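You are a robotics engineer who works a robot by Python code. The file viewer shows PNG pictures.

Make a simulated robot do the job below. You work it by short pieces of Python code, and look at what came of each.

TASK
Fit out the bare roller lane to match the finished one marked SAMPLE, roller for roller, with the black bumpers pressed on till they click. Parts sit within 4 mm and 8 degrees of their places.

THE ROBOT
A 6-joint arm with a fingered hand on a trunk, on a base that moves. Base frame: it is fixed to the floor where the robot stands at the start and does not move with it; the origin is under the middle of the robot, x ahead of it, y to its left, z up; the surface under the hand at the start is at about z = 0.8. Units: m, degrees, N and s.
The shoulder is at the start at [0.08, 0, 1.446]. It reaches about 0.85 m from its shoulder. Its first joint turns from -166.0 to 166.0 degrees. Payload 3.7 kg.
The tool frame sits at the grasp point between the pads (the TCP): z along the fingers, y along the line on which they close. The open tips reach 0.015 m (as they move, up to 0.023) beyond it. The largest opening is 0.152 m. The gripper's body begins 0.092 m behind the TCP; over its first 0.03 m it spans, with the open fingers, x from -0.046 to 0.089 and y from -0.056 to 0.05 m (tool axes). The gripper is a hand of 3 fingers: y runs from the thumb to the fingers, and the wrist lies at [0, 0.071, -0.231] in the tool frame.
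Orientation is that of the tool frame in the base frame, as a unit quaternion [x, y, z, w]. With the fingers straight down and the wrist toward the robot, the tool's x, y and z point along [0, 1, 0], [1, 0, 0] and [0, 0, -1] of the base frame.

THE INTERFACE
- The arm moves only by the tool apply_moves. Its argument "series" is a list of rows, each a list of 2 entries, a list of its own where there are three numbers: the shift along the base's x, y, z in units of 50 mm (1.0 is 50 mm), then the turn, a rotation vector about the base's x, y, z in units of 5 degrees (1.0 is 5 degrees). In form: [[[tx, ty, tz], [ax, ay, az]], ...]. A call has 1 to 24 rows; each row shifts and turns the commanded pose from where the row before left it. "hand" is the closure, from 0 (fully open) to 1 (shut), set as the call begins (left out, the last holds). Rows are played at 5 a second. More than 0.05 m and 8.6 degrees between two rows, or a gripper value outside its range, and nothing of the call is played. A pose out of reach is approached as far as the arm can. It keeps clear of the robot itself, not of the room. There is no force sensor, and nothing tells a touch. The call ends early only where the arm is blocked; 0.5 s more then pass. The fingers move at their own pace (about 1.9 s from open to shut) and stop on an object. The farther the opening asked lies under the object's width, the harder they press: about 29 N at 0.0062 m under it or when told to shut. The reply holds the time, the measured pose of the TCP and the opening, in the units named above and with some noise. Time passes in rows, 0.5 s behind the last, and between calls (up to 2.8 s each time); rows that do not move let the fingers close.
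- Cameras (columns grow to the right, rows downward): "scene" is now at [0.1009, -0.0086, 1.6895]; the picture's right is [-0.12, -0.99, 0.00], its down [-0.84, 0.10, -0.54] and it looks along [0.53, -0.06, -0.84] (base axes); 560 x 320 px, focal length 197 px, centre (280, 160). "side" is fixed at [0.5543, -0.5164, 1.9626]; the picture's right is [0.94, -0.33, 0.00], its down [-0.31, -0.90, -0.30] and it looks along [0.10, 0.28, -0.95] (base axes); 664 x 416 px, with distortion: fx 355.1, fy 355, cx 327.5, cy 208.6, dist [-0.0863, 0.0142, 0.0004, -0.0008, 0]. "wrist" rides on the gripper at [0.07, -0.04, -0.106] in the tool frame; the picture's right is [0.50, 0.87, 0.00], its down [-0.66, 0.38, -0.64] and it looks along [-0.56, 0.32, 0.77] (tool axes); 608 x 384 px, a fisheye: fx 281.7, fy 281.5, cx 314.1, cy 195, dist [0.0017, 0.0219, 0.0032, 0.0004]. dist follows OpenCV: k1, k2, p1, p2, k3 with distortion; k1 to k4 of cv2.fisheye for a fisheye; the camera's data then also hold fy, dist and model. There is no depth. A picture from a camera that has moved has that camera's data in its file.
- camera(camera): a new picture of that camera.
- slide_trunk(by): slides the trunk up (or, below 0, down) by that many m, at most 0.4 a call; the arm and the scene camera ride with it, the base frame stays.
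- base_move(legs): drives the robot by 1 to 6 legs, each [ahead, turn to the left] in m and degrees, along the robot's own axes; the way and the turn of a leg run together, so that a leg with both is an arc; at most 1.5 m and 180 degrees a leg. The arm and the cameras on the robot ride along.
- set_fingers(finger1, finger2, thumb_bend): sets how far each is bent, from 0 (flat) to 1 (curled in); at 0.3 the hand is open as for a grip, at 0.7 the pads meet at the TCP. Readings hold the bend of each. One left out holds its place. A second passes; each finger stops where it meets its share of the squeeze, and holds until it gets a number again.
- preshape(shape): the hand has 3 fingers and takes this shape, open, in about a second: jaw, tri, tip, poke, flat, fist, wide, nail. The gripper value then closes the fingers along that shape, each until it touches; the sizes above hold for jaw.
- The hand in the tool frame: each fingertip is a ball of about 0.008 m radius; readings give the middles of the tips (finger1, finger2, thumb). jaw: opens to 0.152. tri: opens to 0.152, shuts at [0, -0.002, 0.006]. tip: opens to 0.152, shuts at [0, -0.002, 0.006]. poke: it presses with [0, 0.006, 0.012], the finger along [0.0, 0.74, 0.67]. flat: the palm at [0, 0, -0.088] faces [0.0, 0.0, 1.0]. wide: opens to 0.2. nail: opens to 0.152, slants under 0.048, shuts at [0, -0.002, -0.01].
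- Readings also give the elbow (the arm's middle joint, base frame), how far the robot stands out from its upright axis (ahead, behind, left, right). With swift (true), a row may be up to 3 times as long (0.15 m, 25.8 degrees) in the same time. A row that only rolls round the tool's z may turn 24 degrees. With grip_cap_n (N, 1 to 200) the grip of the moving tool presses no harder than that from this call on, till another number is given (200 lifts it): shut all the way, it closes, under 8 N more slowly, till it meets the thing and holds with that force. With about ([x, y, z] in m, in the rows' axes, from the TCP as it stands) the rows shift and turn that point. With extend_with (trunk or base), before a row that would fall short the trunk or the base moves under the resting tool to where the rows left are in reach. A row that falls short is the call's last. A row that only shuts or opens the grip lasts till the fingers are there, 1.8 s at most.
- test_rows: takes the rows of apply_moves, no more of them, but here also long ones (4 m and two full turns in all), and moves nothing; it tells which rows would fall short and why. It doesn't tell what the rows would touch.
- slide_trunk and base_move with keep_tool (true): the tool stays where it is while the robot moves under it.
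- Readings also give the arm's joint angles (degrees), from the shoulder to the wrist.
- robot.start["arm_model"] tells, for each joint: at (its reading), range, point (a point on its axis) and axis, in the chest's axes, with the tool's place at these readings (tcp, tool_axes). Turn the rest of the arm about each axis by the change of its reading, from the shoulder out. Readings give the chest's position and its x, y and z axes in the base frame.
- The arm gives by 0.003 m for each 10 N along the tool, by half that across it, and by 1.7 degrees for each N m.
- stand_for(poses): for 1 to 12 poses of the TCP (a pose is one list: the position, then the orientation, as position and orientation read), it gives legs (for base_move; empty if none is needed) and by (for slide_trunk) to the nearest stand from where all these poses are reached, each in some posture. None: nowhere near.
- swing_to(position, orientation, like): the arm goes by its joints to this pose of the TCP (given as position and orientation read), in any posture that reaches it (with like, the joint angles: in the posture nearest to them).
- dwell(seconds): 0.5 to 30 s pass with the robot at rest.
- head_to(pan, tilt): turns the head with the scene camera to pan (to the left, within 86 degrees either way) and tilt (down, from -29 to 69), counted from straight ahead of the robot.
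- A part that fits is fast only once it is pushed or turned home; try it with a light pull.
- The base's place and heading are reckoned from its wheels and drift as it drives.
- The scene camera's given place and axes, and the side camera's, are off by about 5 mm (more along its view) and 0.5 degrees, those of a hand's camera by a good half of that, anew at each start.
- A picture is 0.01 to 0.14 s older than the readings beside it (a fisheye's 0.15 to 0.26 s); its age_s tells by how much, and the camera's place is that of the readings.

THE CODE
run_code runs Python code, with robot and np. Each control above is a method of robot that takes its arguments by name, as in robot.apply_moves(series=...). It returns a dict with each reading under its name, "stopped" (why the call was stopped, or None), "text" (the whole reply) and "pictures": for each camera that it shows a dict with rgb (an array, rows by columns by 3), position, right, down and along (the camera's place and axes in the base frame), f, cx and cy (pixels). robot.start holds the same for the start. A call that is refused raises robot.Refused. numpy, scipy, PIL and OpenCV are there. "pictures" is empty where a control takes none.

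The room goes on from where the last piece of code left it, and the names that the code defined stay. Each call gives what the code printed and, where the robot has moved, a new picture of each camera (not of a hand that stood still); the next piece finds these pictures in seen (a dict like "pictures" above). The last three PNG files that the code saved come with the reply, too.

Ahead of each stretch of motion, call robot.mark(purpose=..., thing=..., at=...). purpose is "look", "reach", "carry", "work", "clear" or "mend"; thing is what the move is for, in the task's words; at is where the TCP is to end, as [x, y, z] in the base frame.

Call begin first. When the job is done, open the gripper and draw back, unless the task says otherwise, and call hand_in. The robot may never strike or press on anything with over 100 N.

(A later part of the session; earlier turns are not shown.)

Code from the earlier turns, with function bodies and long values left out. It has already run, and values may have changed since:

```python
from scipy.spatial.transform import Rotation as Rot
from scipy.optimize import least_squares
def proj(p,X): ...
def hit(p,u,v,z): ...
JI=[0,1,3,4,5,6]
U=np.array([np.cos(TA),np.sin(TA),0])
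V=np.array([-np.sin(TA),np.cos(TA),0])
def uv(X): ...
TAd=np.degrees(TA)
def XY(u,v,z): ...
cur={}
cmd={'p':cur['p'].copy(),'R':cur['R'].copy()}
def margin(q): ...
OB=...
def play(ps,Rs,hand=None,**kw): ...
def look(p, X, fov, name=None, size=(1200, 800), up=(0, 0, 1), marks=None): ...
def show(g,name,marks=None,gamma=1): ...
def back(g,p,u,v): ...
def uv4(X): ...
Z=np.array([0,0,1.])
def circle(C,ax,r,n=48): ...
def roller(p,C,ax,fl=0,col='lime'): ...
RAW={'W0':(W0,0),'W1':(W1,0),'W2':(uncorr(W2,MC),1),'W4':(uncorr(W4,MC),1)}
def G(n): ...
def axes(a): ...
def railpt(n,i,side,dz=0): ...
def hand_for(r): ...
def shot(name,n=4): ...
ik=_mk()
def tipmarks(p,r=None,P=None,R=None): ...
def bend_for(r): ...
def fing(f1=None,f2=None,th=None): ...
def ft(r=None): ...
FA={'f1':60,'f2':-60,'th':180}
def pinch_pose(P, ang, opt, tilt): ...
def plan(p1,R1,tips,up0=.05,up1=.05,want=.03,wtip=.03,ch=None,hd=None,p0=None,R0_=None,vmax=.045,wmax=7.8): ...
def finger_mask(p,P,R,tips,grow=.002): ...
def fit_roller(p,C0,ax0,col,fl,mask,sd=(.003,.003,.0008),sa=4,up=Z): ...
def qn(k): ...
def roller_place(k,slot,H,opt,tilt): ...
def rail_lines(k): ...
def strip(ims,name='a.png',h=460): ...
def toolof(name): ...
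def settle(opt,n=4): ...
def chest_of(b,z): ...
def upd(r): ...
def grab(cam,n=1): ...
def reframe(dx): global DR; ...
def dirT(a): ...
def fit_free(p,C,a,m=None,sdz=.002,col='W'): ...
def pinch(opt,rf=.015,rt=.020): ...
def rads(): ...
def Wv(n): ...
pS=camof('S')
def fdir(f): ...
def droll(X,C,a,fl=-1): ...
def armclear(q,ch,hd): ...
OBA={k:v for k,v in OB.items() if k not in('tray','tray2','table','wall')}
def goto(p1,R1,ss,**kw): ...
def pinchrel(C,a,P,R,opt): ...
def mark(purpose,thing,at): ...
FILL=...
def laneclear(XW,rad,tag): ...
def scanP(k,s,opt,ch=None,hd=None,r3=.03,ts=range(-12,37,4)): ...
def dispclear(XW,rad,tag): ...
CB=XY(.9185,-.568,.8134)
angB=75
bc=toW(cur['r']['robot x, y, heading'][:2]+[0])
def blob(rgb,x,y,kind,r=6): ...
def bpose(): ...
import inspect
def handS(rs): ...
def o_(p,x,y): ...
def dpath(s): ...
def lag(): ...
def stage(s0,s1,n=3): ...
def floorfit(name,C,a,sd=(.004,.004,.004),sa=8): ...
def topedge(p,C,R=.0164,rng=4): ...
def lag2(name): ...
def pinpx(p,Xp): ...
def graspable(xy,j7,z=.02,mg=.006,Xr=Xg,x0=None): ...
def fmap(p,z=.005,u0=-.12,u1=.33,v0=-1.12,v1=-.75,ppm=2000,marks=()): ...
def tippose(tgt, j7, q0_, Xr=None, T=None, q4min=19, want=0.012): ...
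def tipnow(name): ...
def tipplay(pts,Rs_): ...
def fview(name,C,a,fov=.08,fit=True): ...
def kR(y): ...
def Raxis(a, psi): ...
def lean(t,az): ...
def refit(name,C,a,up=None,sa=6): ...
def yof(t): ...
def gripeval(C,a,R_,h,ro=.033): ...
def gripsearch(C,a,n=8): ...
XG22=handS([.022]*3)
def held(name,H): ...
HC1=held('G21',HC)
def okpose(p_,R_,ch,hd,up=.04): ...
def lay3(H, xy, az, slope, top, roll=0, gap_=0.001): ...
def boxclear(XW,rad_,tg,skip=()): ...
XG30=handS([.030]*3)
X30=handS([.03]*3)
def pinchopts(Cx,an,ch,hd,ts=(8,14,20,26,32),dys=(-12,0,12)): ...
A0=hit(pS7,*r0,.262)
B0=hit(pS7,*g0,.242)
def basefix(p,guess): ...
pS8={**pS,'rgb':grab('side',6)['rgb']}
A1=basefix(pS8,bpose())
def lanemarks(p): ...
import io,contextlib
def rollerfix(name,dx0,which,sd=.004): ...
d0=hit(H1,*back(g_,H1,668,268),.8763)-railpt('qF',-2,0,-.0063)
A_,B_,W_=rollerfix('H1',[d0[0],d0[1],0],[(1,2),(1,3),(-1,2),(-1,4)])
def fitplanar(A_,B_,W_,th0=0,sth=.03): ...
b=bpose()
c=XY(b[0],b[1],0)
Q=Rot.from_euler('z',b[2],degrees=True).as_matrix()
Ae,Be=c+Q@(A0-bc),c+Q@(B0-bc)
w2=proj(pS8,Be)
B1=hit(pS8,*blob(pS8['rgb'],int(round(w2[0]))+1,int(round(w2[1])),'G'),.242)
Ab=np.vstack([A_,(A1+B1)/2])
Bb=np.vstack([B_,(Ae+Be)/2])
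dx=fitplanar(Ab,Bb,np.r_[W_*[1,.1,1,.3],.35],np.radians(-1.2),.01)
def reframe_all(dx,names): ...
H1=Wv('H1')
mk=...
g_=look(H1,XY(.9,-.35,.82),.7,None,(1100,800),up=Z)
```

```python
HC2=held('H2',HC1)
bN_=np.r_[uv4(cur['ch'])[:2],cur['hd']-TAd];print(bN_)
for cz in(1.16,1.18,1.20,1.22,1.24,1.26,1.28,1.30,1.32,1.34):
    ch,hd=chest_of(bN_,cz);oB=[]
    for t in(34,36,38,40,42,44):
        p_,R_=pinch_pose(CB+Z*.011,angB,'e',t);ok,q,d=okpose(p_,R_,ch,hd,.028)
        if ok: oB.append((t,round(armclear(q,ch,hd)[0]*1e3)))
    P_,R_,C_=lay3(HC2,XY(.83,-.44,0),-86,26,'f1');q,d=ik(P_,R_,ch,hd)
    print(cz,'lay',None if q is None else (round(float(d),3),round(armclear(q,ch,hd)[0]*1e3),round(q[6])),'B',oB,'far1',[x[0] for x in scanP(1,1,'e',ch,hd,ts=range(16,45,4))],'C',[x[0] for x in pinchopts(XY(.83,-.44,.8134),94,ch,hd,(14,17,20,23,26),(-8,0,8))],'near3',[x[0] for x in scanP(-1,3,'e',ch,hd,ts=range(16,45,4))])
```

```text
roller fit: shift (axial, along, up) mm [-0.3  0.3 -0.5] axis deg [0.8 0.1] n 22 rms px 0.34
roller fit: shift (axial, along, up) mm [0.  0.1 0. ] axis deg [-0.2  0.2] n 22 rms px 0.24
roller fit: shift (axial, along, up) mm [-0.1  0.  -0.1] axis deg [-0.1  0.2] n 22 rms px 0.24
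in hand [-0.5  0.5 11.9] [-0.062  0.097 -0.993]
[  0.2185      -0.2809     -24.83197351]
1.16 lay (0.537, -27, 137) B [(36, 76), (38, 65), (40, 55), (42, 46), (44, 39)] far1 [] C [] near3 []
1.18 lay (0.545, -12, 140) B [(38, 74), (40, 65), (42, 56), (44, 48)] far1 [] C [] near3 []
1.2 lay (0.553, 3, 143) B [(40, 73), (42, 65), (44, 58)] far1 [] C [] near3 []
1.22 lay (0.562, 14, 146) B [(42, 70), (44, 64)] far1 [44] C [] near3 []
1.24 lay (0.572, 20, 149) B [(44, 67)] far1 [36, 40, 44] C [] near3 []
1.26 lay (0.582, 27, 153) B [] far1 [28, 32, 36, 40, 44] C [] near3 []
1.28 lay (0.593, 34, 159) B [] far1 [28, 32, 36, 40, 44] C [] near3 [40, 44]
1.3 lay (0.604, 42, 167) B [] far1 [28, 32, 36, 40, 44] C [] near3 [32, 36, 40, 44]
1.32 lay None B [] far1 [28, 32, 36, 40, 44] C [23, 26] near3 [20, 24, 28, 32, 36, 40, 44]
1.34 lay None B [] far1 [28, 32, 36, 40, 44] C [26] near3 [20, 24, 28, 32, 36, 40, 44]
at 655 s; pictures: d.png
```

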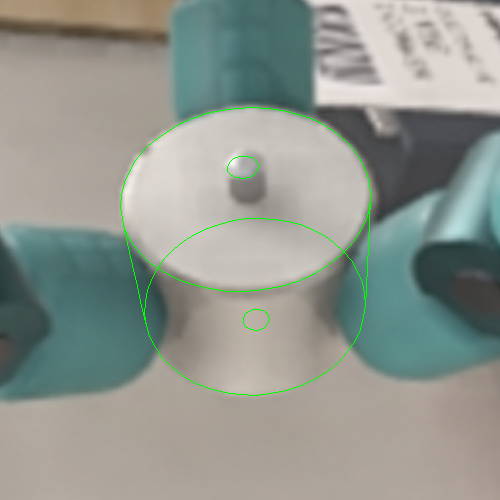

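```python
def pinchwin(Cx,an,czs=(1.26,1.29,1.32,1.35)):
    o=[]
    for cz in czs:
        ch,hd=chest_of(bN_,cz)
        for t in(8,14,20,26,32,38):
            p_,R2=pinch_pose(Cx+Z*.011,an,'e',t);ok2,q2,d2=okpose(p_,R2,ch,hd,.028)
            if ok2 and q2[6]>0:
                c=boxclear(p_+X30[0]@R2.T,X30[1],X30[2],('table',))[0]
                if c>4: o.append((cz,t))
    return o
f3=[];ch,hd=chest_of(bN_,1.24)
for uu in np.arange(.78,.89,.02):
  for vv in np.arange(-.52,-.12,.04):
    Cx=XY(uu,vv,.8134)
    for az in(-95,-90,-85,55,65,75,85,95):
      for top in('f1','th'):
        P_,R_,C_=lay3(HC2,Cx,az,26,top);c1=boxclear(P_+XG30[0]@R_.T,XG30[1],XG30[2],('table',))
        if c1[0]<6: continue
        czok=[cz for cz in(1.24,1.28,1.32,1.36) if okpose(P_,R_,*chest_of(bN_,cz),.03)[0]]
        if not czok: continue
        an=az%180;n_=[len(pinchwin(Cx+dirT(an+90)*dd,an+dy)) for dy,dd in((0,0),(-12,0),(12,0),(0,.02),(0,-.02))]
        f3.append((min(n_),n_,round(float(uu),2),round(float(vv),2),az,top,c1,czok,round(ik(P_,R_,*chest_of(bN_,czok[0]))[0][6])))
f3.sort(key=lambda x:(-x[0],-sum(x[1])))
for x in f3[:24]: print(x)
```

```text
(5, [12, 18, 6, 5, 13], 0.84, -0.4, -85, 'f1', (6.7, 'wrist', 'label'), [1.24], 155)
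(5, [9, 13, 5, 6, 6], 0.86, -0.44, -85, 'f1', (16.4, 'th', 'tape'), [1.24], 155)
(4, [9, 13, 4, 4, 18], 0.8, -0.28, -85, 'f1', (8.7, 'cam', 'label'), [1.24], 166)
(4, [9, 14, 5, 4, 14], 0.78, -0.24, -85, 'f1', (18.2, 'cam', 'label'), [1.24], 170)
(4, [9, 13, 4, 4, 14], 0.8, -0.32, -90, 'f1', (8.7, 'cam', 'label'), [1.24], 166)
(4, [6, 11, 4, 4, 14], 0.82, -0.4, -90, 'f1', (13.7, 'wrist', 'label'), [1.24], 158)
(3, [5, 11, 3, 3, 11], 0.8, -0.32, -85, 'f1', (8.7, 'cam', 'label'), [1.24, 1.28], 159)
(2, [5, 15, 5, 2, 15], 0.82, -0.36, -85, 'f1', (8.8, 'palm', 'label'), [1.24, 1.28], 157)
(2, [9, 13, 5, 2, 12], 0.84, -0.44, -90, 'f1', (24.3, 'wrist', 'label'), [1.24], 158)
(2, [5, 12, 2, 2, 8], 0.8, -0.36, -90, 'f1', (17.5, 'cam', 'label'), [1.24], 160)
(2, [2, 6, 2, 2, 5], 0.8, -0.36, -85, 'f1', (18.8, 'cam', 'label'), [1.24, 1.28], 154)
(1, [8, 13, 1, 2, 12], 0.82, -0.44, -95, 'f1', (29.4, 'wrist', 'label'), [1.24], 162)
(1, [6, 14, 2, 1, 10], 0.8, -0.36, -95, 'f1', (8.8, 'palm', 'label'), [1.24], 168)
(1, [6, 12, 3, 1, 9], 0.84, -0.44, -85, 'f1', (30.4, 'wrist', 'label'), [1.24, 1.28], 150)
(1, [5, 10, 1, 2, 12], 0.82, -0.4, -85, 'f1', (25.3, 'wrist', 'label'), [1.24, 1.28], 151)
(1, [5, 9, 3, 1, 10], 0.78, -0.28, -90, 'f1', (11.5, 'cam', 'label'), [1.24], 169)
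(1, [2, 9, 3, 1, 9], 0.82, -0.44, -90, 'f1', (35.5, 'wrist', 'label'), [1.24, 1.28], 154)
(1, [4, 7, 1, 1, 9], 0.78, -0.28, -85, 'f1', (15.4, 'cam', 'label'), [1.24], 163)
(1, [4, 6, 1, 2, 8], 0.84, -0.48, -90, 'f1', (31.0, 'th', 'tape'), [1.24], 153)
(1, [6, 9, 1, 2, 3], 0.86, -0.48, -85, 'f1', (16.4, 'th', 'tape'), [1.24], 150)
(1, [2, 5, 1, 1, 5], 0.8, -0.4, -85, 'f1', (23.4, 'f2', 'lane3'), [1.24, 1.28, 1.32], 149)
(0, [0, 0, 12, 12, 0], 0.88, -0.28, 55, 'f1', (16.7, 'wrist', 'lane2'), [1.24], -25)
(0, [5, 6, 2, 0, 9], 0.8, -0.4, -95, 'f1', (21.2, 'wrist', 'label'), [1.24], 162)
(0, [0, 4, 0, 16, 0], 0.84, -0.2, 65, 'f1', (7.6, 'cam', 'lane6'), [1.24, 1.28], -22)
at 655 s; pictures: none, as the robot has not moved
```

```python
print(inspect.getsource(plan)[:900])
CL=XY(.845,-.425,0);pL,RL_,CLc=lay3(HC2,CL,-88,26,'f1',gap_=.0008);qL,dL=ik(pL,RL_,cur['ch'],cur['hd']);print(qL[JI].round(),dL,armclear(qL,cur['ch'],cur['hd']),boxclear(pL+XG30[0]@RL_.T,XG30[1],XG30[2],('table',)),boxclear(pL+XG22[0]@RL_.T,XG22[1],XG22[2]),boxclear(pL+XG30[0]@RL_.T,XG30[1],XG30[2]))
tipsC=[fdir(f)*r+Z*z for f in FA for r,z in((.022,.006),(.036,-.018),(.052,-.046))]+[HC2[0]+Z*.008]
ps,Rs,info=plan(pL+Z*.035,RL_,tipsC,up0=.001,up1=.05,want=.04,wtip=.04,vmax=.03,wmax=7.8);print(info)
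for a_,b_ in list(zip(ps,Rs))[::2]+[(ps[-1],Rs[-1])]:
    q,d=ik(a_,b_,cur['ch'],cur['hd']);print(uv(a_),q[JI].round(),'tilt %.0f'%np.degrees(np.arccos(-b_[2,2])),boxclear(a_+XG22[0]@b_.T,XG22[1],XG22[2]),round(armclear(q,cur['ch'],cur['hd'])[0]*1e3))
```

```text
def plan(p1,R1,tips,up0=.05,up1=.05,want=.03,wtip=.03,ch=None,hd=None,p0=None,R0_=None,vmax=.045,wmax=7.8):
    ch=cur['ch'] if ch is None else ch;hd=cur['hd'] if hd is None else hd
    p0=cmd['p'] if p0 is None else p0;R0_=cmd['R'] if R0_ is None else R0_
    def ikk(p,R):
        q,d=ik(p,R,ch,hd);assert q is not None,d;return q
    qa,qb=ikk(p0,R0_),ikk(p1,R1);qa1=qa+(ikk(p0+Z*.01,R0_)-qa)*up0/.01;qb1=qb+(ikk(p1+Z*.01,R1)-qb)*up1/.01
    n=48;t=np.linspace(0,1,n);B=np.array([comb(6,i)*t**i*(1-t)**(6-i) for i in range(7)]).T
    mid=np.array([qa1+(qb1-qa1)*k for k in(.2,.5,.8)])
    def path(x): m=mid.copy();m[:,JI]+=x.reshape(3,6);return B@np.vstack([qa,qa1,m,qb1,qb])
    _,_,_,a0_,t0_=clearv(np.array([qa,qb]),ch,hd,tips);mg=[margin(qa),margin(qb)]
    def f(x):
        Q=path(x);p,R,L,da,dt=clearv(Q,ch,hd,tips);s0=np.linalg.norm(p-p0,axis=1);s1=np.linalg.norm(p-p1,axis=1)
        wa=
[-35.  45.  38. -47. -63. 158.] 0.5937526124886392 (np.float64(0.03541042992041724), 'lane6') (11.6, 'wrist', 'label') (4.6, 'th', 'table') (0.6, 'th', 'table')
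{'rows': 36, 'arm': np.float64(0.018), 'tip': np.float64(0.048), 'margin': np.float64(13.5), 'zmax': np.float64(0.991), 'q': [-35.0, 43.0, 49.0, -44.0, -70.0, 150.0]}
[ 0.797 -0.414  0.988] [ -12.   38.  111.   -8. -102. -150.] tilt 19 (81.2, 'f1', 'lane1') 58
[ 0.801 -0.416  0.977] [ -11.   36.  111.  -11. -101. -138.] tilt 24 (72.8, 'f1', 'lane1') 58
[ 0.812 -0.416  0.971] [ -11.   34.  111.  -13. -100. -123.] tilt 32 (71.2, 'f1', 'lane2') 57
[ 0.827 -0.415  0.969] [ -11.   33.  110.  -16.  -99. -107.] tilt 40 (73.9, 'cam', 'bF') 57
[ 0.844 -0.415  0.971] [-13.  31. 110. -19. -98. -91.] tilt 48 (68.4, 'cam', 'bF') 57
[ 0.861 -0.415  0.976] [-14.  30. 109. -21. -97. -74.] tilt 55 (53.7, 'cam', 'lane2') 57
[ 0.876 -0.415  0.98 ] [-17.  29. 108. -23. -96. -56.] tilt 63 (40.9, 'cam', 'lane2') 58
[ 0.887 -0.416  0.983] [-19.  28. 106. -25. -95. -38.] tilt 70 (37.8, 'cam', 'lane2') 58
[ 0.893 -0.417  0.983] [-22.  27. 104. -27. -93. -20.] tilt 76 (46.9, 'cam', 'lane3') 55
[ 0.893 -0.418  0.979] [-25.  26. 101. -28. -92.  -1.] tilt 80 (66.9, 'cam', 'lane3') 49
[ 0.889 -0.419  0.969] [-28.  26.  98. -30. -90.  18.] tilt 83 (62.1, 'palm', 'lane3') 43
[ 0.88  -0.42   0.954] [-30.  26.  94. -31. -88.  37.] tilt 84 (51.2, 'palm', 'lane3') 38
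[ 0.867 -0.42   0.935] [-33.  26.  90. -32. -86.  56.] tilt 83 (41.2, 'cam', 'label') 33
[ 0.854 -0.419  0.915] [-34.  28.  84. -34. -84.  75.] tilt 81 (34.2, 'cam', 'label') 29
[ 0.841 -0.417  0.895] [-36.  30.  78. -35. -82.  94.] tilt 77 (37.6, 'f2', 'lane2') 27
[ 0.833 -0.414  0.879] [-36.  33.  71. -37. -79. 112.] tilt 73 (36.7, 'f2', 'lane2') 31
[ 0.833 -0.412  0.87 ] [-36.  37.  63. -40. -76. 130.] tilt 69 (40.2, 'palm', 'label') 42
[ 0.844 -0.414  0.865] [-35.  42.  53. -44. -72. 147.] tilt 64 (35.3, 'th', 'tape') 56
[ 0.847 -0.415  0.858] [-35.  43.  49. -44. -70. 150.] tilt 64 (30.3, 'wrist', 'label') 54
at 655 s; pictures: none, as the robot has not moved
```

```python
CL=XY(.842,-.428,0);pL,RL_,CLc=lay3(HC2,CL,-87,27,'f1',gap_=.0008);print(boxclear(pL+XG30[0]@RL_.T,XG30[1],XG30[2],('table',)),boxclear(pL+XG30[0]@RL_.T,XG30[1],XG30[2]))
ps,Rs,info=plan(pL+Z*.02,RL_,tipsC,up0=.001,up1=.05,want=.04,wtip=.04,vmax=.03,wmax=7.6);print(info)
cl=[boxclear(a_+XG22[0]@b_.T,XG22[1],XG22[2])[0] for a_,b_ in zip(ps,Rs)];print(min(cl),min(armclear(ik(a_,b_,cur['ch'],cur['hd'])[0],cur['ch'],cur['hd'])[0] for a_,b_ in zip(ps,Rs)));assert min(cl)>18
mark('mend','white roller from the floor, to lie on its side for the pinch',pL)
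n=len(ps)//2;play(ps[:n],Rs[:n]);assert lag()[0]<6
play(ps[n:]+ps[-1:],Rs[n:]+Rs[-1:]);ft();shot('x',1);HC3=held('H3',HC2);lag2('H3')
```

```text
(18.7, 'wrist', 'label') (0.8, 'th', 'table')
{'rows': 37, 'arm': np.float64(0.017), 'tip': np.float64(0.043), 'margin': np.float64(13.4), 'zmax': np.float64(0.991), 'q': [-35.0, 42.0, 50.0, -43.0, -68.0, 150.0]}
24.8 0.02907343548926044
t 658.7 err [-1.  -0.4 -1.2] [-0.29  0.02  0.39] q [-23.3  28.8 101.6 -25.7 -93.1 -15.3] chest [ 0.16809314 -0.31346866  1.2404    ] bend [0.63, 0.63, 0.62] open 0.0296
t 663.2 err [-2.3 -0.2  0.6] [0.2  0.09 0.24] q [-34.5  40.9  52.1 -42.6 -68.9 148.8] chest [ 0.16809314 -0.31346866  1.2404    ] bend [0.63, 0.63, 0.62] open 0.0296
t 663.2 r [21.4 21.3 21.6] z [5.9 5.3 4. ] bend [0.63, 0.63, 0.62] stopped None
roller fit: shift (axial, along, up) mm [ 0.2 -0.2 -0. ] axis deg [-0.   0.2] n 8 rms px 0.15
roller fit: shift (axial, along, up) mm [ 0.  0. -0.] axis deg [-0.   0.2] n 8 rms px 0.18
roller fit: shift (axial, along, up) mm [ 0. -0.  0.] axis deg [-0.   0.2] n 8 rms px 0.15
in hand [-0.5  0.7 11.7] [-0.054  0.098 -0.994]
by joints [-1.4 -1.2  0.5] by camera pose [-0.8 -1.3 -0.6] turn 0.40
at 663 s; pictures: scene, wrist, side, d.png
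```

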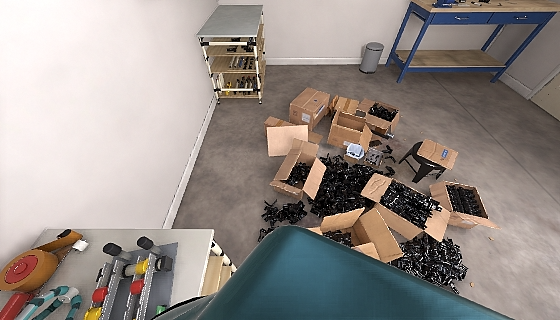

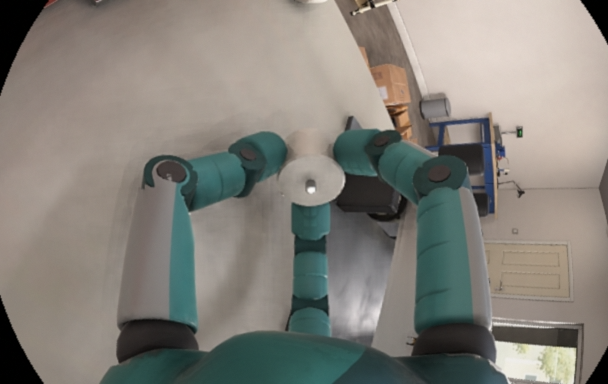

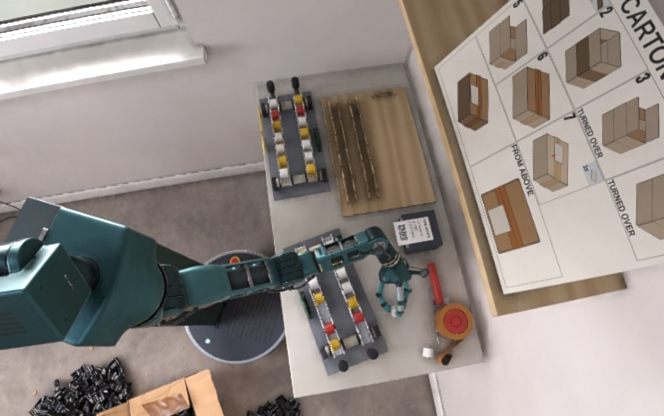

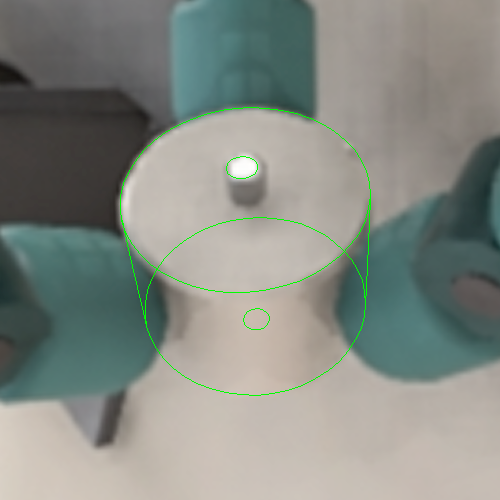

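```python
pL,RL_,CLc=lay3(HC3,CL,-87,27,'f1',gap_=.0006)
goto(pL,RL_,[.12,.38,.65,.85,.96,1,1]);ft();print(lag())
mark('clear','white roller from the floor',pL-RL_[:,2]*.035+Z*.03)
play([pL,pL,pL+Z*.0004,pL+Z*.0008,pL+Z*.001],[RL_]*5,hand=float(hand_for(.0315)),grip_cap_n=12);ft();shot('x',1)
p=shot('H4',4);g_=look(p,CLc,.1,None,(800,700),up=Z);show(g_,'a.png',roller(g_,CL+Z*.8134+dirT(-87)*-.007,dirT(-87),0)+tipmarks(g_,None,*toolof('H4')),1.)
```

```text
t 665.1 err [-1.2  0.1  1. ] [-0.14  0.21  0.12] q [-34.8  42.1  44.7 -45.4 -64.7 153.7] chest [ 0.16639372 -0.31306619  1.2405    ] bend [0.63, 0.63, 0.62] open 0.0296
t 665.1 r [21.4 21.3 21.4] z [5.9 5.3 4.5] bend [0.63, 0.63, 0.62] stopped None
(np.float64(1.5243696708019676), 0.2778010417119687)
t 667.4 err [-1.6  0.4  2.9] [-0.32 -0.11 -0.04] q [-34.8  42.   45.4 -45.4 -65.  153.4] chest [ 0.16649445 -0.31256634  1.2393    ] bend [0.57, 0.58, 0.57] open 0.0478
t 667.4 r [31.9 31.3 31.7] z [5.8 5.3 6.3] bend [0.57, 0.58, 0.57] stopped None
at 667 s; pictures: scene, wrist, side, a.png
```

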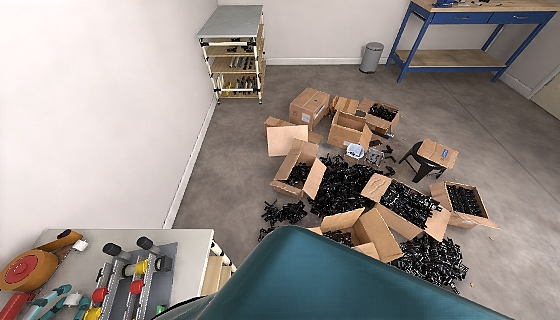

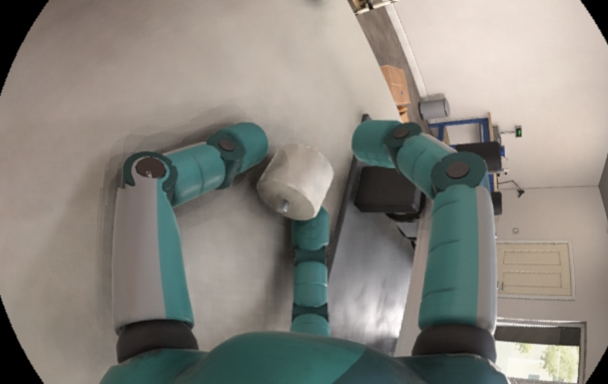

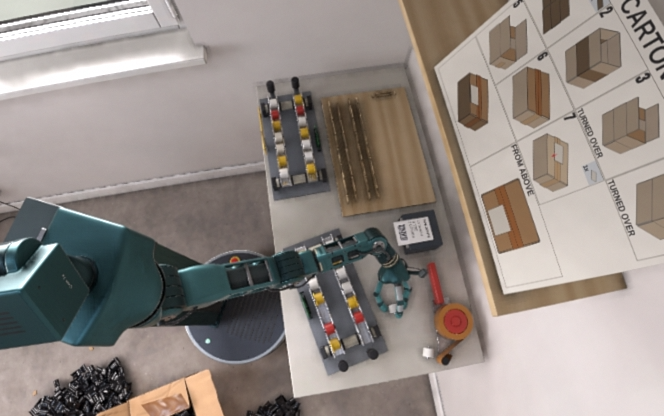

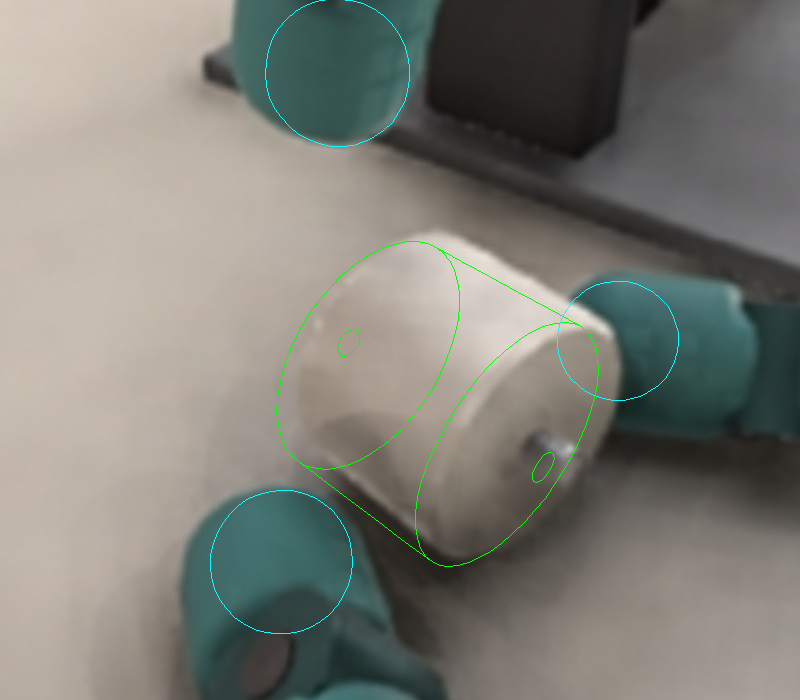

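```python
p0_=cmd['p'].copy();bk=-RL_[:,2]
pts=[p0_+bk*.002+Z*.0003,p0_+bk*.008+Z*.001,p0_+bk*.018+Z*.003,p0_+bk*.029+Z*.009,p0_+bk*.037+Z*.02,p0_+bk*.04+Z*.032,p0_+bk*.04+Z*.038]
for a_ in pts: q,d=ik(a_,RL_,cur['ch'],cur['hd']);print(round(d,4),q[JI].round(),boxclear(a_+XG30[0]@RL_.T,XG30[1],XG30[2],('table',)))
assert max(ik(a_,RL_,cur['ch'],cur['hd'])[1] for a_ in pts)<.603
play(pts,[RL_]*len(pts));ft();shot('x',1);p=shot('H5',4);P9,R9=toolof('H5');m=finger_mask(p,P9,R9,cur['r']['fingertips'])
CC,aC,n=fit_free(p,CL+Z*.8134+dirT(-87)*-.007-U*.003,dirT(-87),m,sdz=.0005);print(uv4(CC),np.degrees(np.arctan2(aC@V,aC@U)),n)
g_=look(p,CC,.12,None,(800,700),up=Z);show(g_,'a.png',roller(g_,CC,aC,0),1.)
```

```text
0.586 [-35.  43.  44. -45. -65. 154.] (17.4, 'wrist', 'label')
0.5855 [-35.  43.  44. -45. -65. 154.] (14.6, 'wrist', 'label')
0.5846 [-36.  43.  45. -45. -67. 154.] (11.8, 'wrist', 'label')
0.5822 [-37.  44.  47. -45. -69. 153.] (13.6, 'palm', 'label')
0.5779 [-38.  44.  49. -44. -72. 151.] (11.2, 'palm', 'label')
0.5732 [-38.  44.  52. -44. -74. 150.] (18.6, 'palm', 'label')
0.5708 [-38.  44.  54. -44. -75. 149.] (23.6, 'palm', 'label')
t 669.4 err [-1.6  0.6 -0.4] [-0.04  0.37  0.2 ] q [-38.5  43.3  54.8 -43.4 -75.4 148.1] chest [ 0.16809416 -0.31276867  1.2393    ] bend [0.57, 0.58, 0.58] open 0.0455
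t 669.4 r [31.9 31.3 32.1] z [5.8 5.3 7.5] bend [0.57, 0.58, 0.58] stopped None
roller fit: shift (axial, along, up) mm [2.3 1.8 0.1] axis deg [ 3.3 -1.5] n 29 rms px 0.31
roller fit: shift (axial, along, up) mm [-0.  -0.1  0. ] axis deg [ 0.7 -1.8] n 28 rms px 0.25
roller fit: shift (axial, along, up) mm [-0.1 -0.   0. ] axis deg [ 0.2 -2. ] n 28 rms px 0.25
[ 0.8371 -0.4233  0.8135] -91.1475069915499 28
at 669 s; pictures: scene, wrist, side, a.png
```

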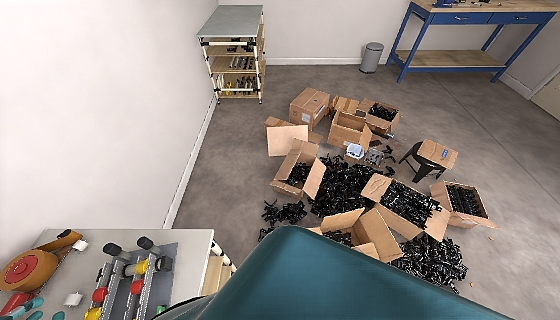

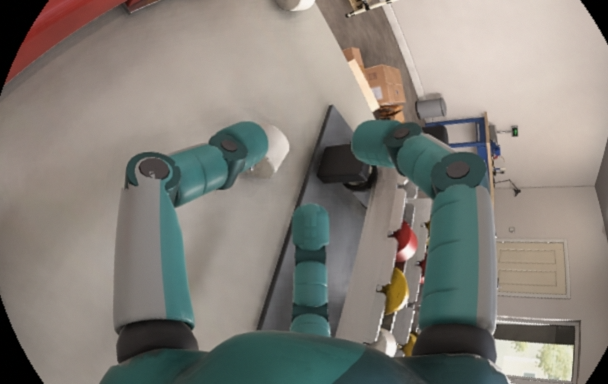

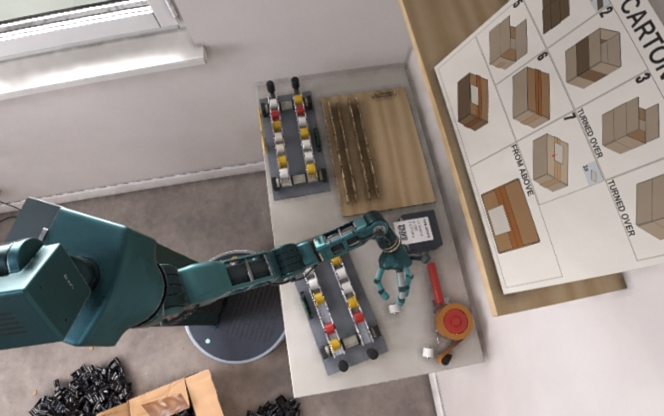

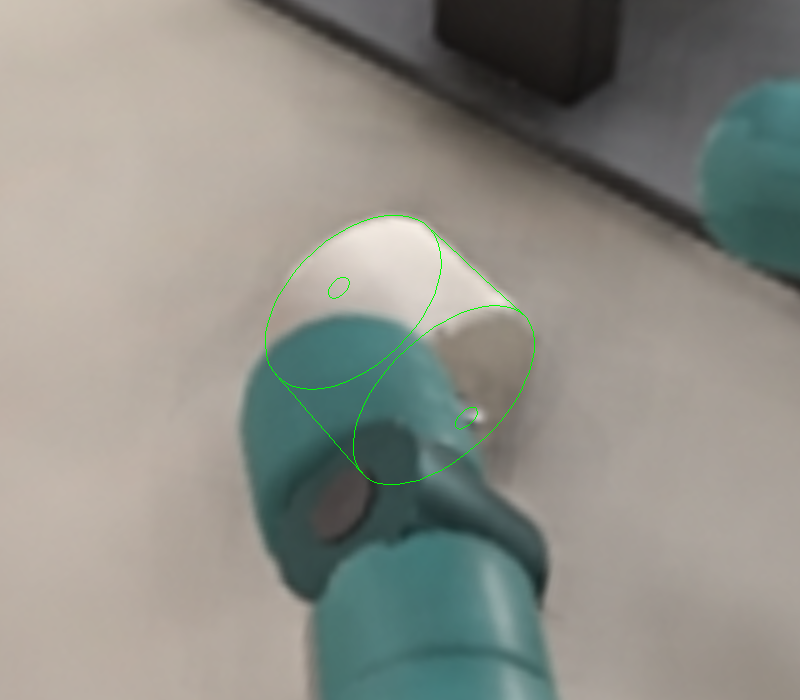

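```python
OBA['C']=(CC@U-.017,CC@U+.017,CC@V-.017,CC@V+.017,.79,.830);OB['C']=OBA['C']
pS9={**pS,'rgb':grab('side',6)['rgb']}
def bpinch(C,an,t,rot,h=.011):
    off=(Z*np.cos(np.radians(rot))+dirT(an+90)*np.sin(np.radians(rot)))*h;return pinch_pose(C+off,an,'e',t)
XB=handS([.0105,.03,.03]);XBc=handS([.0105,.021,.021])
for t in(38,40,42,44):
  for rot in(20,):
    p_,R_=bpinch(CB,angB,t,rot);q,d=ik(p_,R_,cur['ch'],cur['hd'])
    if q is None: print(t,d);continue
    XW=p_+XB[0]@R_.T;i1=XB[2]=='f1'
    print(t,rot,'d %.4f'%d,q[JI].round(),dispclear(XW,XB[1],XB[2]),boxclear(XW,XB[1],XB[2],('table','tape')),'f1-roller %.1f'%((droll(XW[i1],CB,dirT(angB),0)-XB[1][i1]).min()*1e3),armclear(q,cur['ch'],cur['hd']))
    Hb=(R_.T@(CB-p_),R_.T@dirT(angB))
    for tp in(32,36,38,40,42):
        pF,RF=roller_place(1,1,Hb,'e',tp);q,d=ik(pF,RF,cur['ch'],cur['hd']);q2,_=ik(pF+Z*.04,RF,cur['ch'],cur['hd']);XW=pF+XB[0]@RF.T;tm=pF+RF@((fdir('th')+fdir('f2'))*.0105+Z*.006)-railpt('qF',-3,0,-.0063)
        if t==42: print('   place',tp,q[JI].round(),round(margin(q2),1),armclear(q,cur['ch'],cur['hd']),laneclear(XW,XB[1],XB[2]),'tips up %.1f'%(tm[2]*1e3))
```

```text
38 0.611496344532001
40 20 d 0.6060 [  5.  61.  20.  38. -78.  26.] (12.1, 'f1', 'disp') (43.4, 'wrist', 'bF') f1-roller 3.3 (np.float64(0.07862498901173559), 'bF')
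42 20 d 0.6008 [  5.  57.  30.  38. -80.  28.] (12.8, 'f1', 'disp') (38.1, 'wrist', 'bF') f1-roller 3.5 (np.float64(0.07160292919266617), 'bF')
   place 32 [ -12.   24.  115.    6. -104.  119.] 3.7 (np.float64(0.07087994340397938), 'lane5') (18.1, 'th', 'f2') tips up 11.3
   place 36 [ -14.   22.  116.    2. -102.  118.] 5.6 (np.float64(0.06919379737980325), 'lane5') (17.0, 'th', 'f2') tips up 11.2
   place 38 [ -15.   21.  116.   -0. -101.  117.] 6.7 (np.float64(0.06893744029460044), 'lane5') (16.4, 'th', 'f2') tips up 11.1
   place 40 [-17.  20. 116.  -3. -99. 117.] 7.8 (np.float64(0.06786482871061958), 'lane5') (15.8, 'th', 'f2') tips up 11.0
   place 42 [-18.  20. 116.  -5. -98. 116.] 9.1 (np.float64(0.06714736936853422), 'lane5') (15.2, 'th', 'f2') tips up 10.9
44 20 d 0.5959 [  5.  54.  36.  39. -81.  28.] (13.3, 'f1', 'disp') (32.8, 'wrist', 'bF') f1-roller 3.8 (np.float64(0.06568872310890744), 'bF')
at 669 s; pictures: none, as the robot has not moved
```

```python
opt='e';pB,RB=bpinch(CB,angB,42.5,20);pH=pB+Z*.028+dirT(angB+90)*.004
tipsK=[fdir(f)*r+Z*z for f in FA for r,z in((.031,.006),(.041,-.018),(.056,-.046))]
OBs=dict(OB);OB['tape']=(.965,1.08,-.62,-.29,.79,.857)
ps,Rs,info=plan(pH,RB,tipsK,up0=.03,up1=.03,want=.03,wtip=.03,vmax=.035);print(info)
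XO=handS([.031]*3);cl=[]
for a_,b_ in zip(ps,Rs):
    q,d=ik(a_,b_,cur['ch'],cur['hd']);XW=a_+XO[0]@b_.T;cl.append((boxclear(XW,XO[1],XO[2],('tape',))[0],dispclear(XW,XO[1],XO[2])[0],armclear(q,cur['ch'],cur['hd'])[0]*1e3,margin(q),d))
cl=np.array(cl);print(cl.round(3))
```

```text
{'rows': 14, 'arm': np.float64(0.016), 'tip': np.float64(0.034), 'margin': np.float64(23.7), 'zmax': np.float64(0.889), 'q': [5.0, 53.0, 44.0, 38.0, -88.0, 33.0]}
[[ 32.1    64.     60.264  26.771   0.566]
 [ 38.9    64.     62.345  34.966   0.563]
 [ 39.1    60.7    66.099  37.095   0.561]
 [ 39.     57.7    69.909  36.154   0.561]
 [ 42.1    55.3    75.406  34.883   0.561]
 [ 51.3    44.9    79.782  33.331   0.562]
 [ 52.2    36.5    84.6    31.58    0.563]
 [ 51.4    31.1    89.645  29.729   0.565]
 [ 51.1    29.1    93.932  27.89    0.567]
 [ 51.5    30.2    99.543  26.203   0.57 ]
 [ 52.7    33.9   103.78   24.876   0.573]
 [ 54.2    32.6   104.986  24.29    0.577]
 [ 50.3    27.4    96.904  25.278   0.583]
 [ 44.     19.6    91.011  27.011   0.587]]
at 669 s; pictures: none, as the robot has not moved
```

```python
mark('mend','white roller by the tape dispenser',pB)
play(ps+ps[-1:],Rs+Rs[-1:],hand=float(hand_for(.030)),grip_cap_n=12);fing(f1=bend_for(.0105));shot('x',1)
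p=shot('H6',6);P9,R9=toolof('H6');m=finger_mask(p,P9,R9,cur['r']['fingertips']);CB2,aB2,n=fit_free(p,CB,dirT(angB),m,sdz=.0005)
print(uv4(CB2),np.degrees(np.arctan2(aB2@V,aB2@U)),n);lag2('H6');ft()
g_=look(p,CB2+Z*.01,.13,None,(800,760),up=Z)
strip([show(g_,None,[],.95),show(g_,None,roller(g_,CB2,aB2)+tipmarks(g_,None,P9,R9)+[(circle(XY(.952,-.597,.856),Z+U*1e-4,.0125,20),'red')],.95)],'a.png',h=760)
```

```text
t 672.6 err [-0.8  0.1 -0.4] [ 0.14 -0.2   0.16] q [  5.3  52.6  44.2  37.8 -88.   33.4] chest [ 0.16819401 -0.31286881  1.2393    ] bend [0.58, 0.58, 0.59] open 0.0428
t 673.8 r [15.8 30.3 29.8] z [7.4 6.1 6.8] bend [0.65, 0.58, 0.59] stopped None
roller fit: shift (axial, along, up) mm [-1.2 -2.   0.1] axis deg [4.2 1.2] n 27 rms px 0.37
roller fit: shift (axial, along, up) mm [-0.1  0.1  0. ] axis deg [0.6 0.9] n 28 rms px 0.32
roller fit: shift (axial, along, up) mm [ 0. -0.  0.] axis deg [-0.1  0.9] n 28 rms px 0.32
[ 0.9162 -0.5688  0.8135] 70.32208338952681 28
by joints [-1.2 -0.4 -0.9] by camera pose [-0.8  0.2 -0.4] turn 0.37
t 673.8 r [15.8 30.3 29.8] z [7.4 6.1 6.8] bend [0.65, 0.58, 0.59] stopped None
at 674 s; pictures: scene, wrist, side, a.png
```

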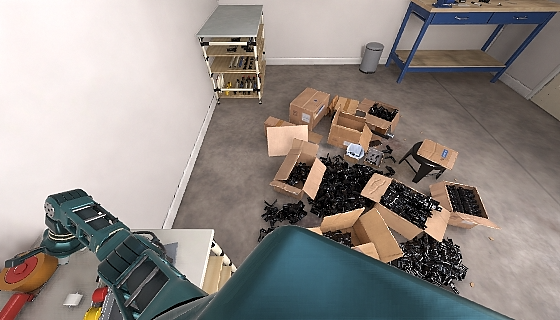

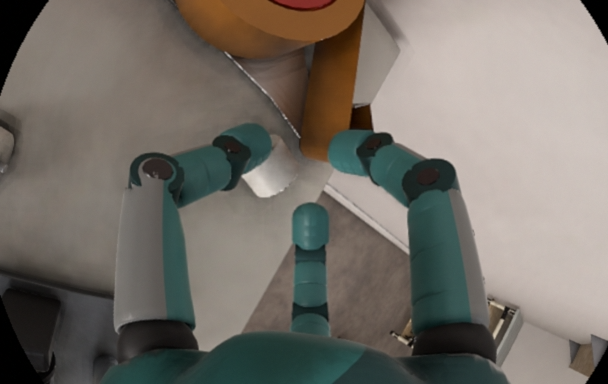

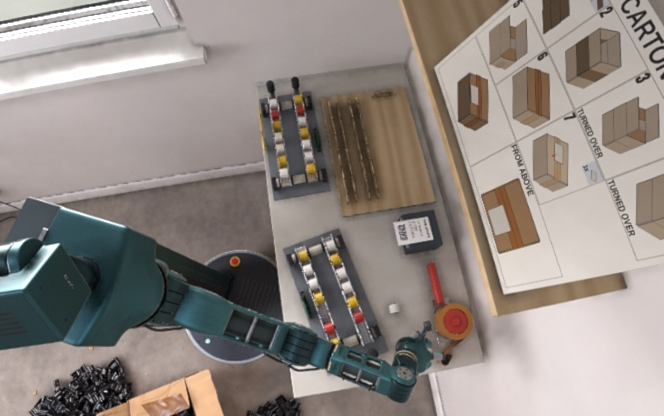

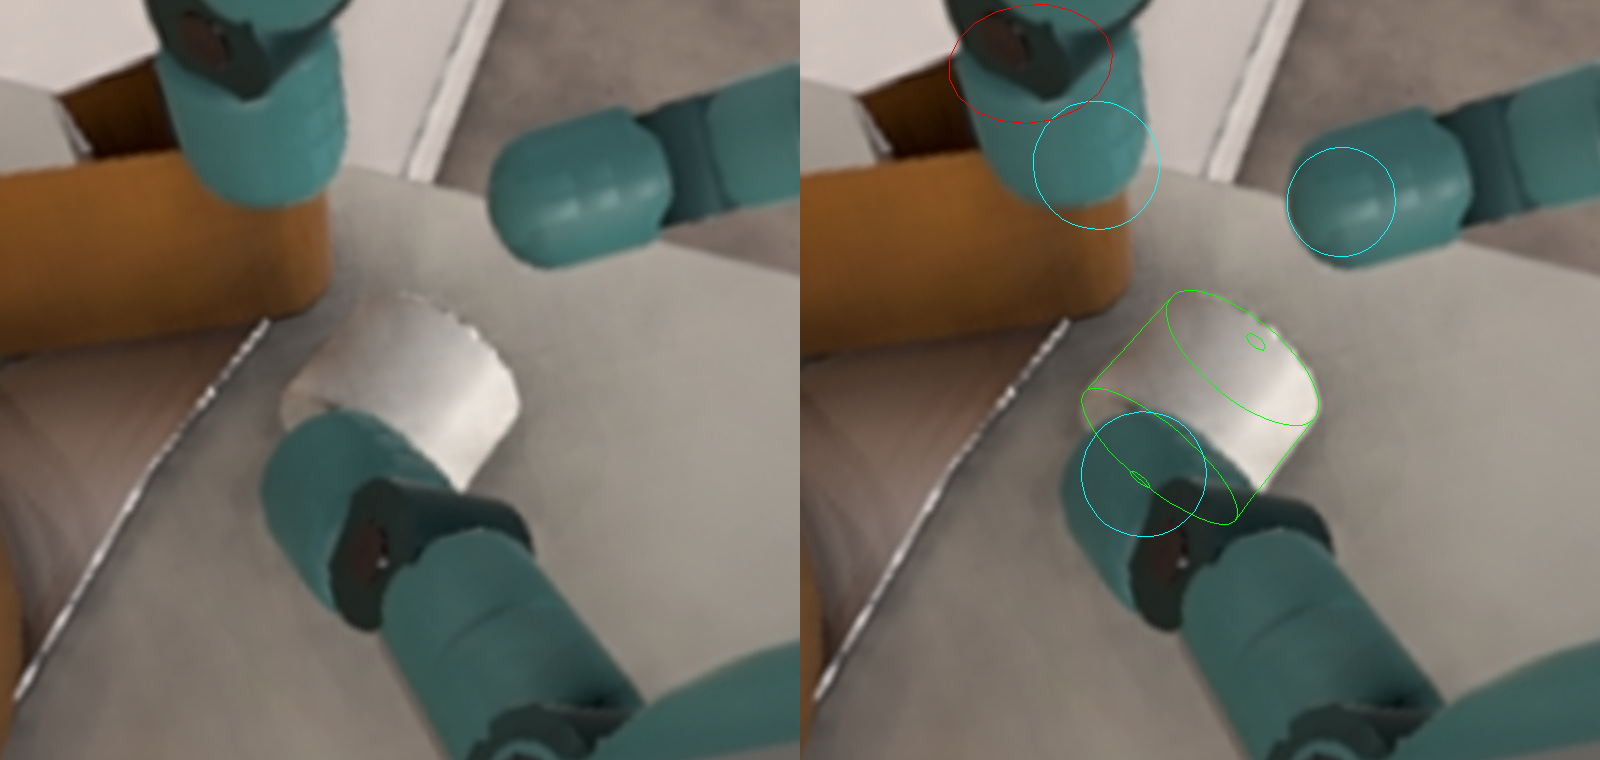

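```python
upd(robot.dwell(seconds=.5));ft()
for n_ in('W161','aBF2','W135','H6'):
    p=Wv(n_)
    with contextlib.redirect_stdout(io.StringIO()): C_,a_,n=fit_free(p,CB if n_!='H6' else CB2,dirT(73),finger_mask(p,*toolof(n_),cur['r']['fingertips']) if n_=='H6' else None,sdz=.0005)
    print(n_,uv4(C_),round(np.degrees(np.arctan2(a_@V,a_@U)),1),n)
CBc=CB2-(P9-cmd['p'])*[1,1,0];CBc[2]=.8136;anB=72
pB,RB=bpinch(CBc,anB,42.5,20);Xn=handS(rads());q,d=ik(pB,RB,cur['ch'],cur['hd']);print(uv4(CBc),d,q[JI].round())
for s_ in(0,.3,.6,.8,1):
    a_=cmd['p']+(pB-cmd['p'])*s_;XW=a_+Xn[0]@RB.T;dr=droll(XW,CBc,dirT(anB),0)-Xn[1]
    print(s_,dispclear(XW,Xn[1],Xn[2]),{f:round(float(dr[Xn[2]==f].min()*1e3),1) for f in FA})
```

```text
t 674.3 r [11.3 30.3 29.8] z [6.5 6.1 6.8] bend [0.68, 0.58, 0.59] stopped None
W161 [ 0.9219 -0.5678  0.8136] 70.5 77
aBF2 [ 0.9194 -0.5655  0.8133] 79.9 71
W135 [ 0.9224 -0.5721  0.813 ] 74.5 61
H6 [ 0.9162 -0.5687  0.8136] 70.2 28
[ 0.917  -0.569   0.8136] 0.5942685587654026 [  5.  53.  37.  38. -81.  33.]
0 (18.1, 'f1', 'disp') {'f1': 30.0, 'f2': 16.4, 'th': 17.6}
0.3 (14.9, 'f1', 'disp') {'f1': 22.0, 'f2': 10.3, 'th': 11.3}
0.6 (13.8, 'f1', 'disp') {'f1': 14.2, 'f2': 6.6, 'th': 7.1}
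0.8 (13.2, 'f1', 'disp') {'f1': 9.2, 'f2': 6.3, 'th': 6.3}
1 (12.6, 'f1', 'disp') {'f1': 4.3, 'f2': 4.7, 'th': 4.4}
at 674 s; pictures: scene, wrist, side
```

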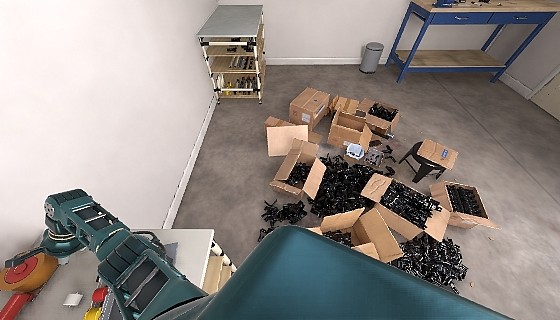

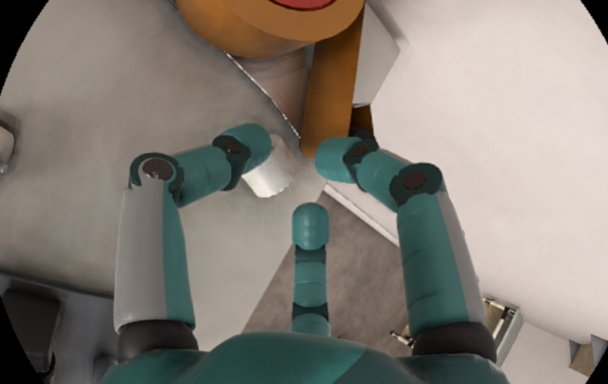

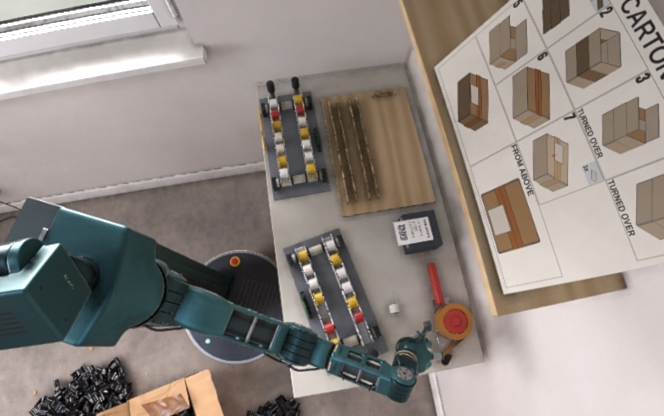

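```python
goto(pB,RB,[.08,.3,.6,.85,.97,1]);shot('x',1)
n_='H7';pw=shot(n_,6);P9,R9=toolof(n_);m=finger_mask(pw,P9,R9,cur['r']['fingertips']);C_,a_,n=fit_free(pw,CBc+(P9-cmd['p']),dirT(anB),m,sdz=.0007)
print(uv4(C_),np.degrees(np.arctan2(a_@V,a_@U)),uv4(P9-cmd['p']),n);pinchrel(C_,a_,P9,R9,opt);ft()
g_=look(pw,C_,.10,None,(800,760),up=Z)
strip([show(g_,None,[],.9),show(g_,None,roller(g_,C_,a_)+tipmarks(g_,None,P9,R9),.9)],'a.png',h=760)
```

```text
t 675.7 err [-0.3 -0.4  0.6] [-0.16  0.08  0.06] q [  4.8  53.   37.3  37.5 -81.   32.2] chest [ 0.16809387 -0.31296866  1.2393    ] bend [0.68, 0.58, 0.59] open 0.0227
roller fit: shift (axial, along, up) mm [-0.1 -0.4  0.5] axis deg [0.3 3.2] n 39 rms px 0.43
roller fit: shift (axial, along, up) mm [ 0.2 -0.1  0.3] axis deg [0.1 2. ] n 37 rms px 0.42
roller fit: shift (axial, along, up) mm [-0.  -0.1  0.2] axis deg [-0.3  2.5] n 39 rms px 0.5
[ 0.9165 -0.5693  0.8134] 71.90574425442536 [-0.     -0.0006 -0.0012] 39
tip axial -26.5 side -5.6 up 6.8
tip axial 25.6 side -5.5 up 6.3
t 675.7 r [11.3 30.3 29.8] z [6.5 6.1 6.8] bend [0.68, 0.58, 0.59] stopped None
at 676 s; pictures: scene, wrist, side, a.png
```

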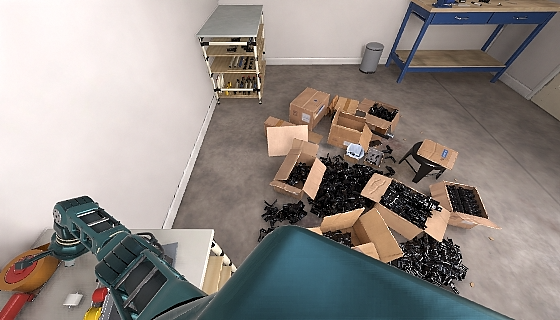

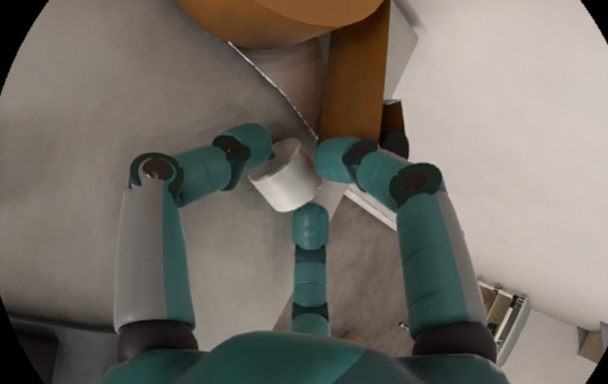

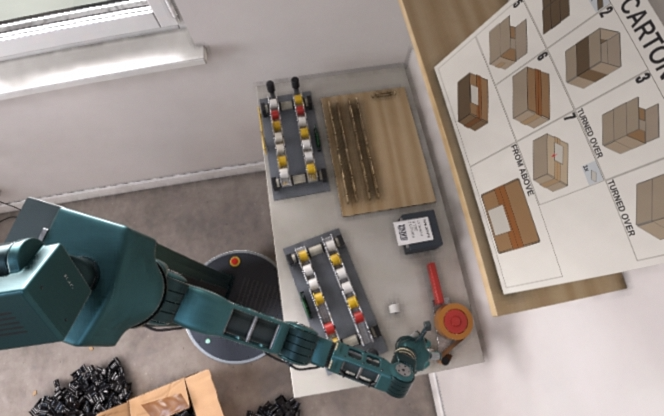

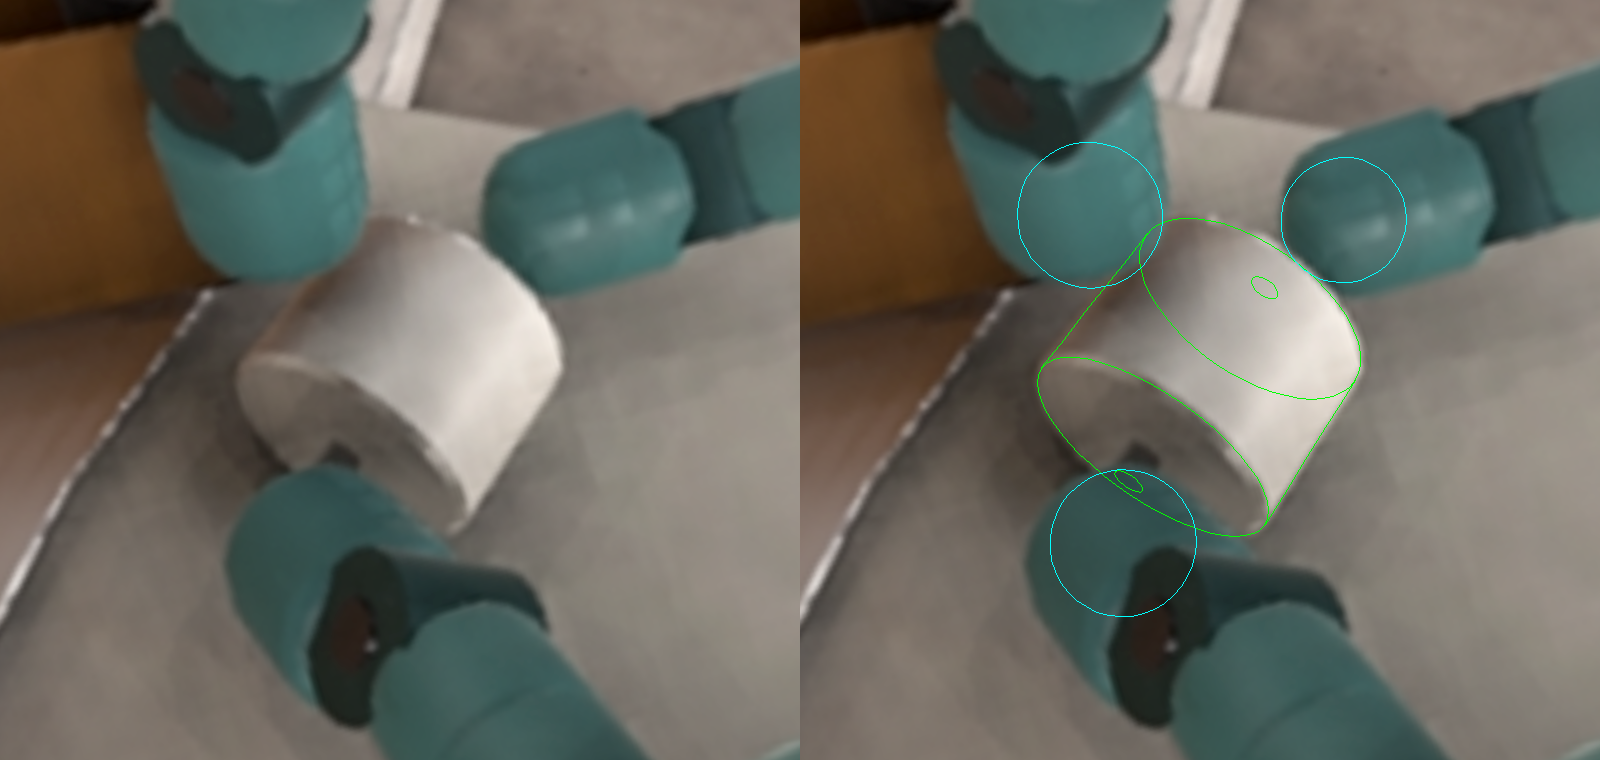

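```python
pB2=cmd['p']+Z*.001+dirT(anB+90)*.0006;play([pB2],[RB]);pinch(opt);settle(opt,2)
n_='H8';pw=shot(n_,6);P9,R9=toolof(n_);m=finger_mask(pw,P9,R9,cur['r']['fingertips']);C_,a_,n=fit_free(pw,C_,a_,m,sdz=.0007)
print(uv4(C_),np.degrees(np.arctan2(a_@V,a_@U)),uv4(P9-cmd['p']),n);pinchrel(C_,a_,P9,R9,opt)
g_=look(pw,C_,.10,None,(800,760),up=Z)
strip([show(g_,None,[],.9),show(g_,None,roller(g_,C_,a_)+tipmarks(g_,None,P9,R9),.9)],'a.png',h=760)
```

```text
t 676.2 err [-0.5 -0.  -0.8] [-0.16  0.08  0.06] q [  4.8  52.5  38.8  37.4 -81.7  32.8] chest [ 0.16809401 -0.31286866  1.2393    ] bend [0.68, 0.58, 0.59] open 0.0227
t 677.4 r [11.3 22.4 22.4] z [6.5 8.6 5.9] bend [0.68, 0.62, 0.62] stopped None
tip gap 38.9
t 677.9 r [11.3 22.4 22.8] z [6.5 8.6 5.8] bend [0.68, 0.62, 0.63] stopped None
gap 39.0
roller fit: shift (axial, along, up) mm [ 4.5  1.2 -0. ] axis deg [ 9.1 -1.1] n 9 rms px 0.91
roller fit: shift (axial, along, up) mm [1.7 0.1 0.1] axis deg [8.9 1.8] n 14 rms px 1.12
roller fit: shift (axial, along, up) mm [ 2.1 -0.9 -0. ] axis deg [ 7.7 -0.2] n 18 rms px 0.91
[ 0.9204 -0.5618  0.8134] 46.34278944693206 [-0.0005 -0.0008  0.0004] 18
tip axial -27.0 side 9.1 up 10.2
tip axial 6.9 side -10.1 up 11.8
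at 678 s; pictures: scene, wrist, side, a.png
```

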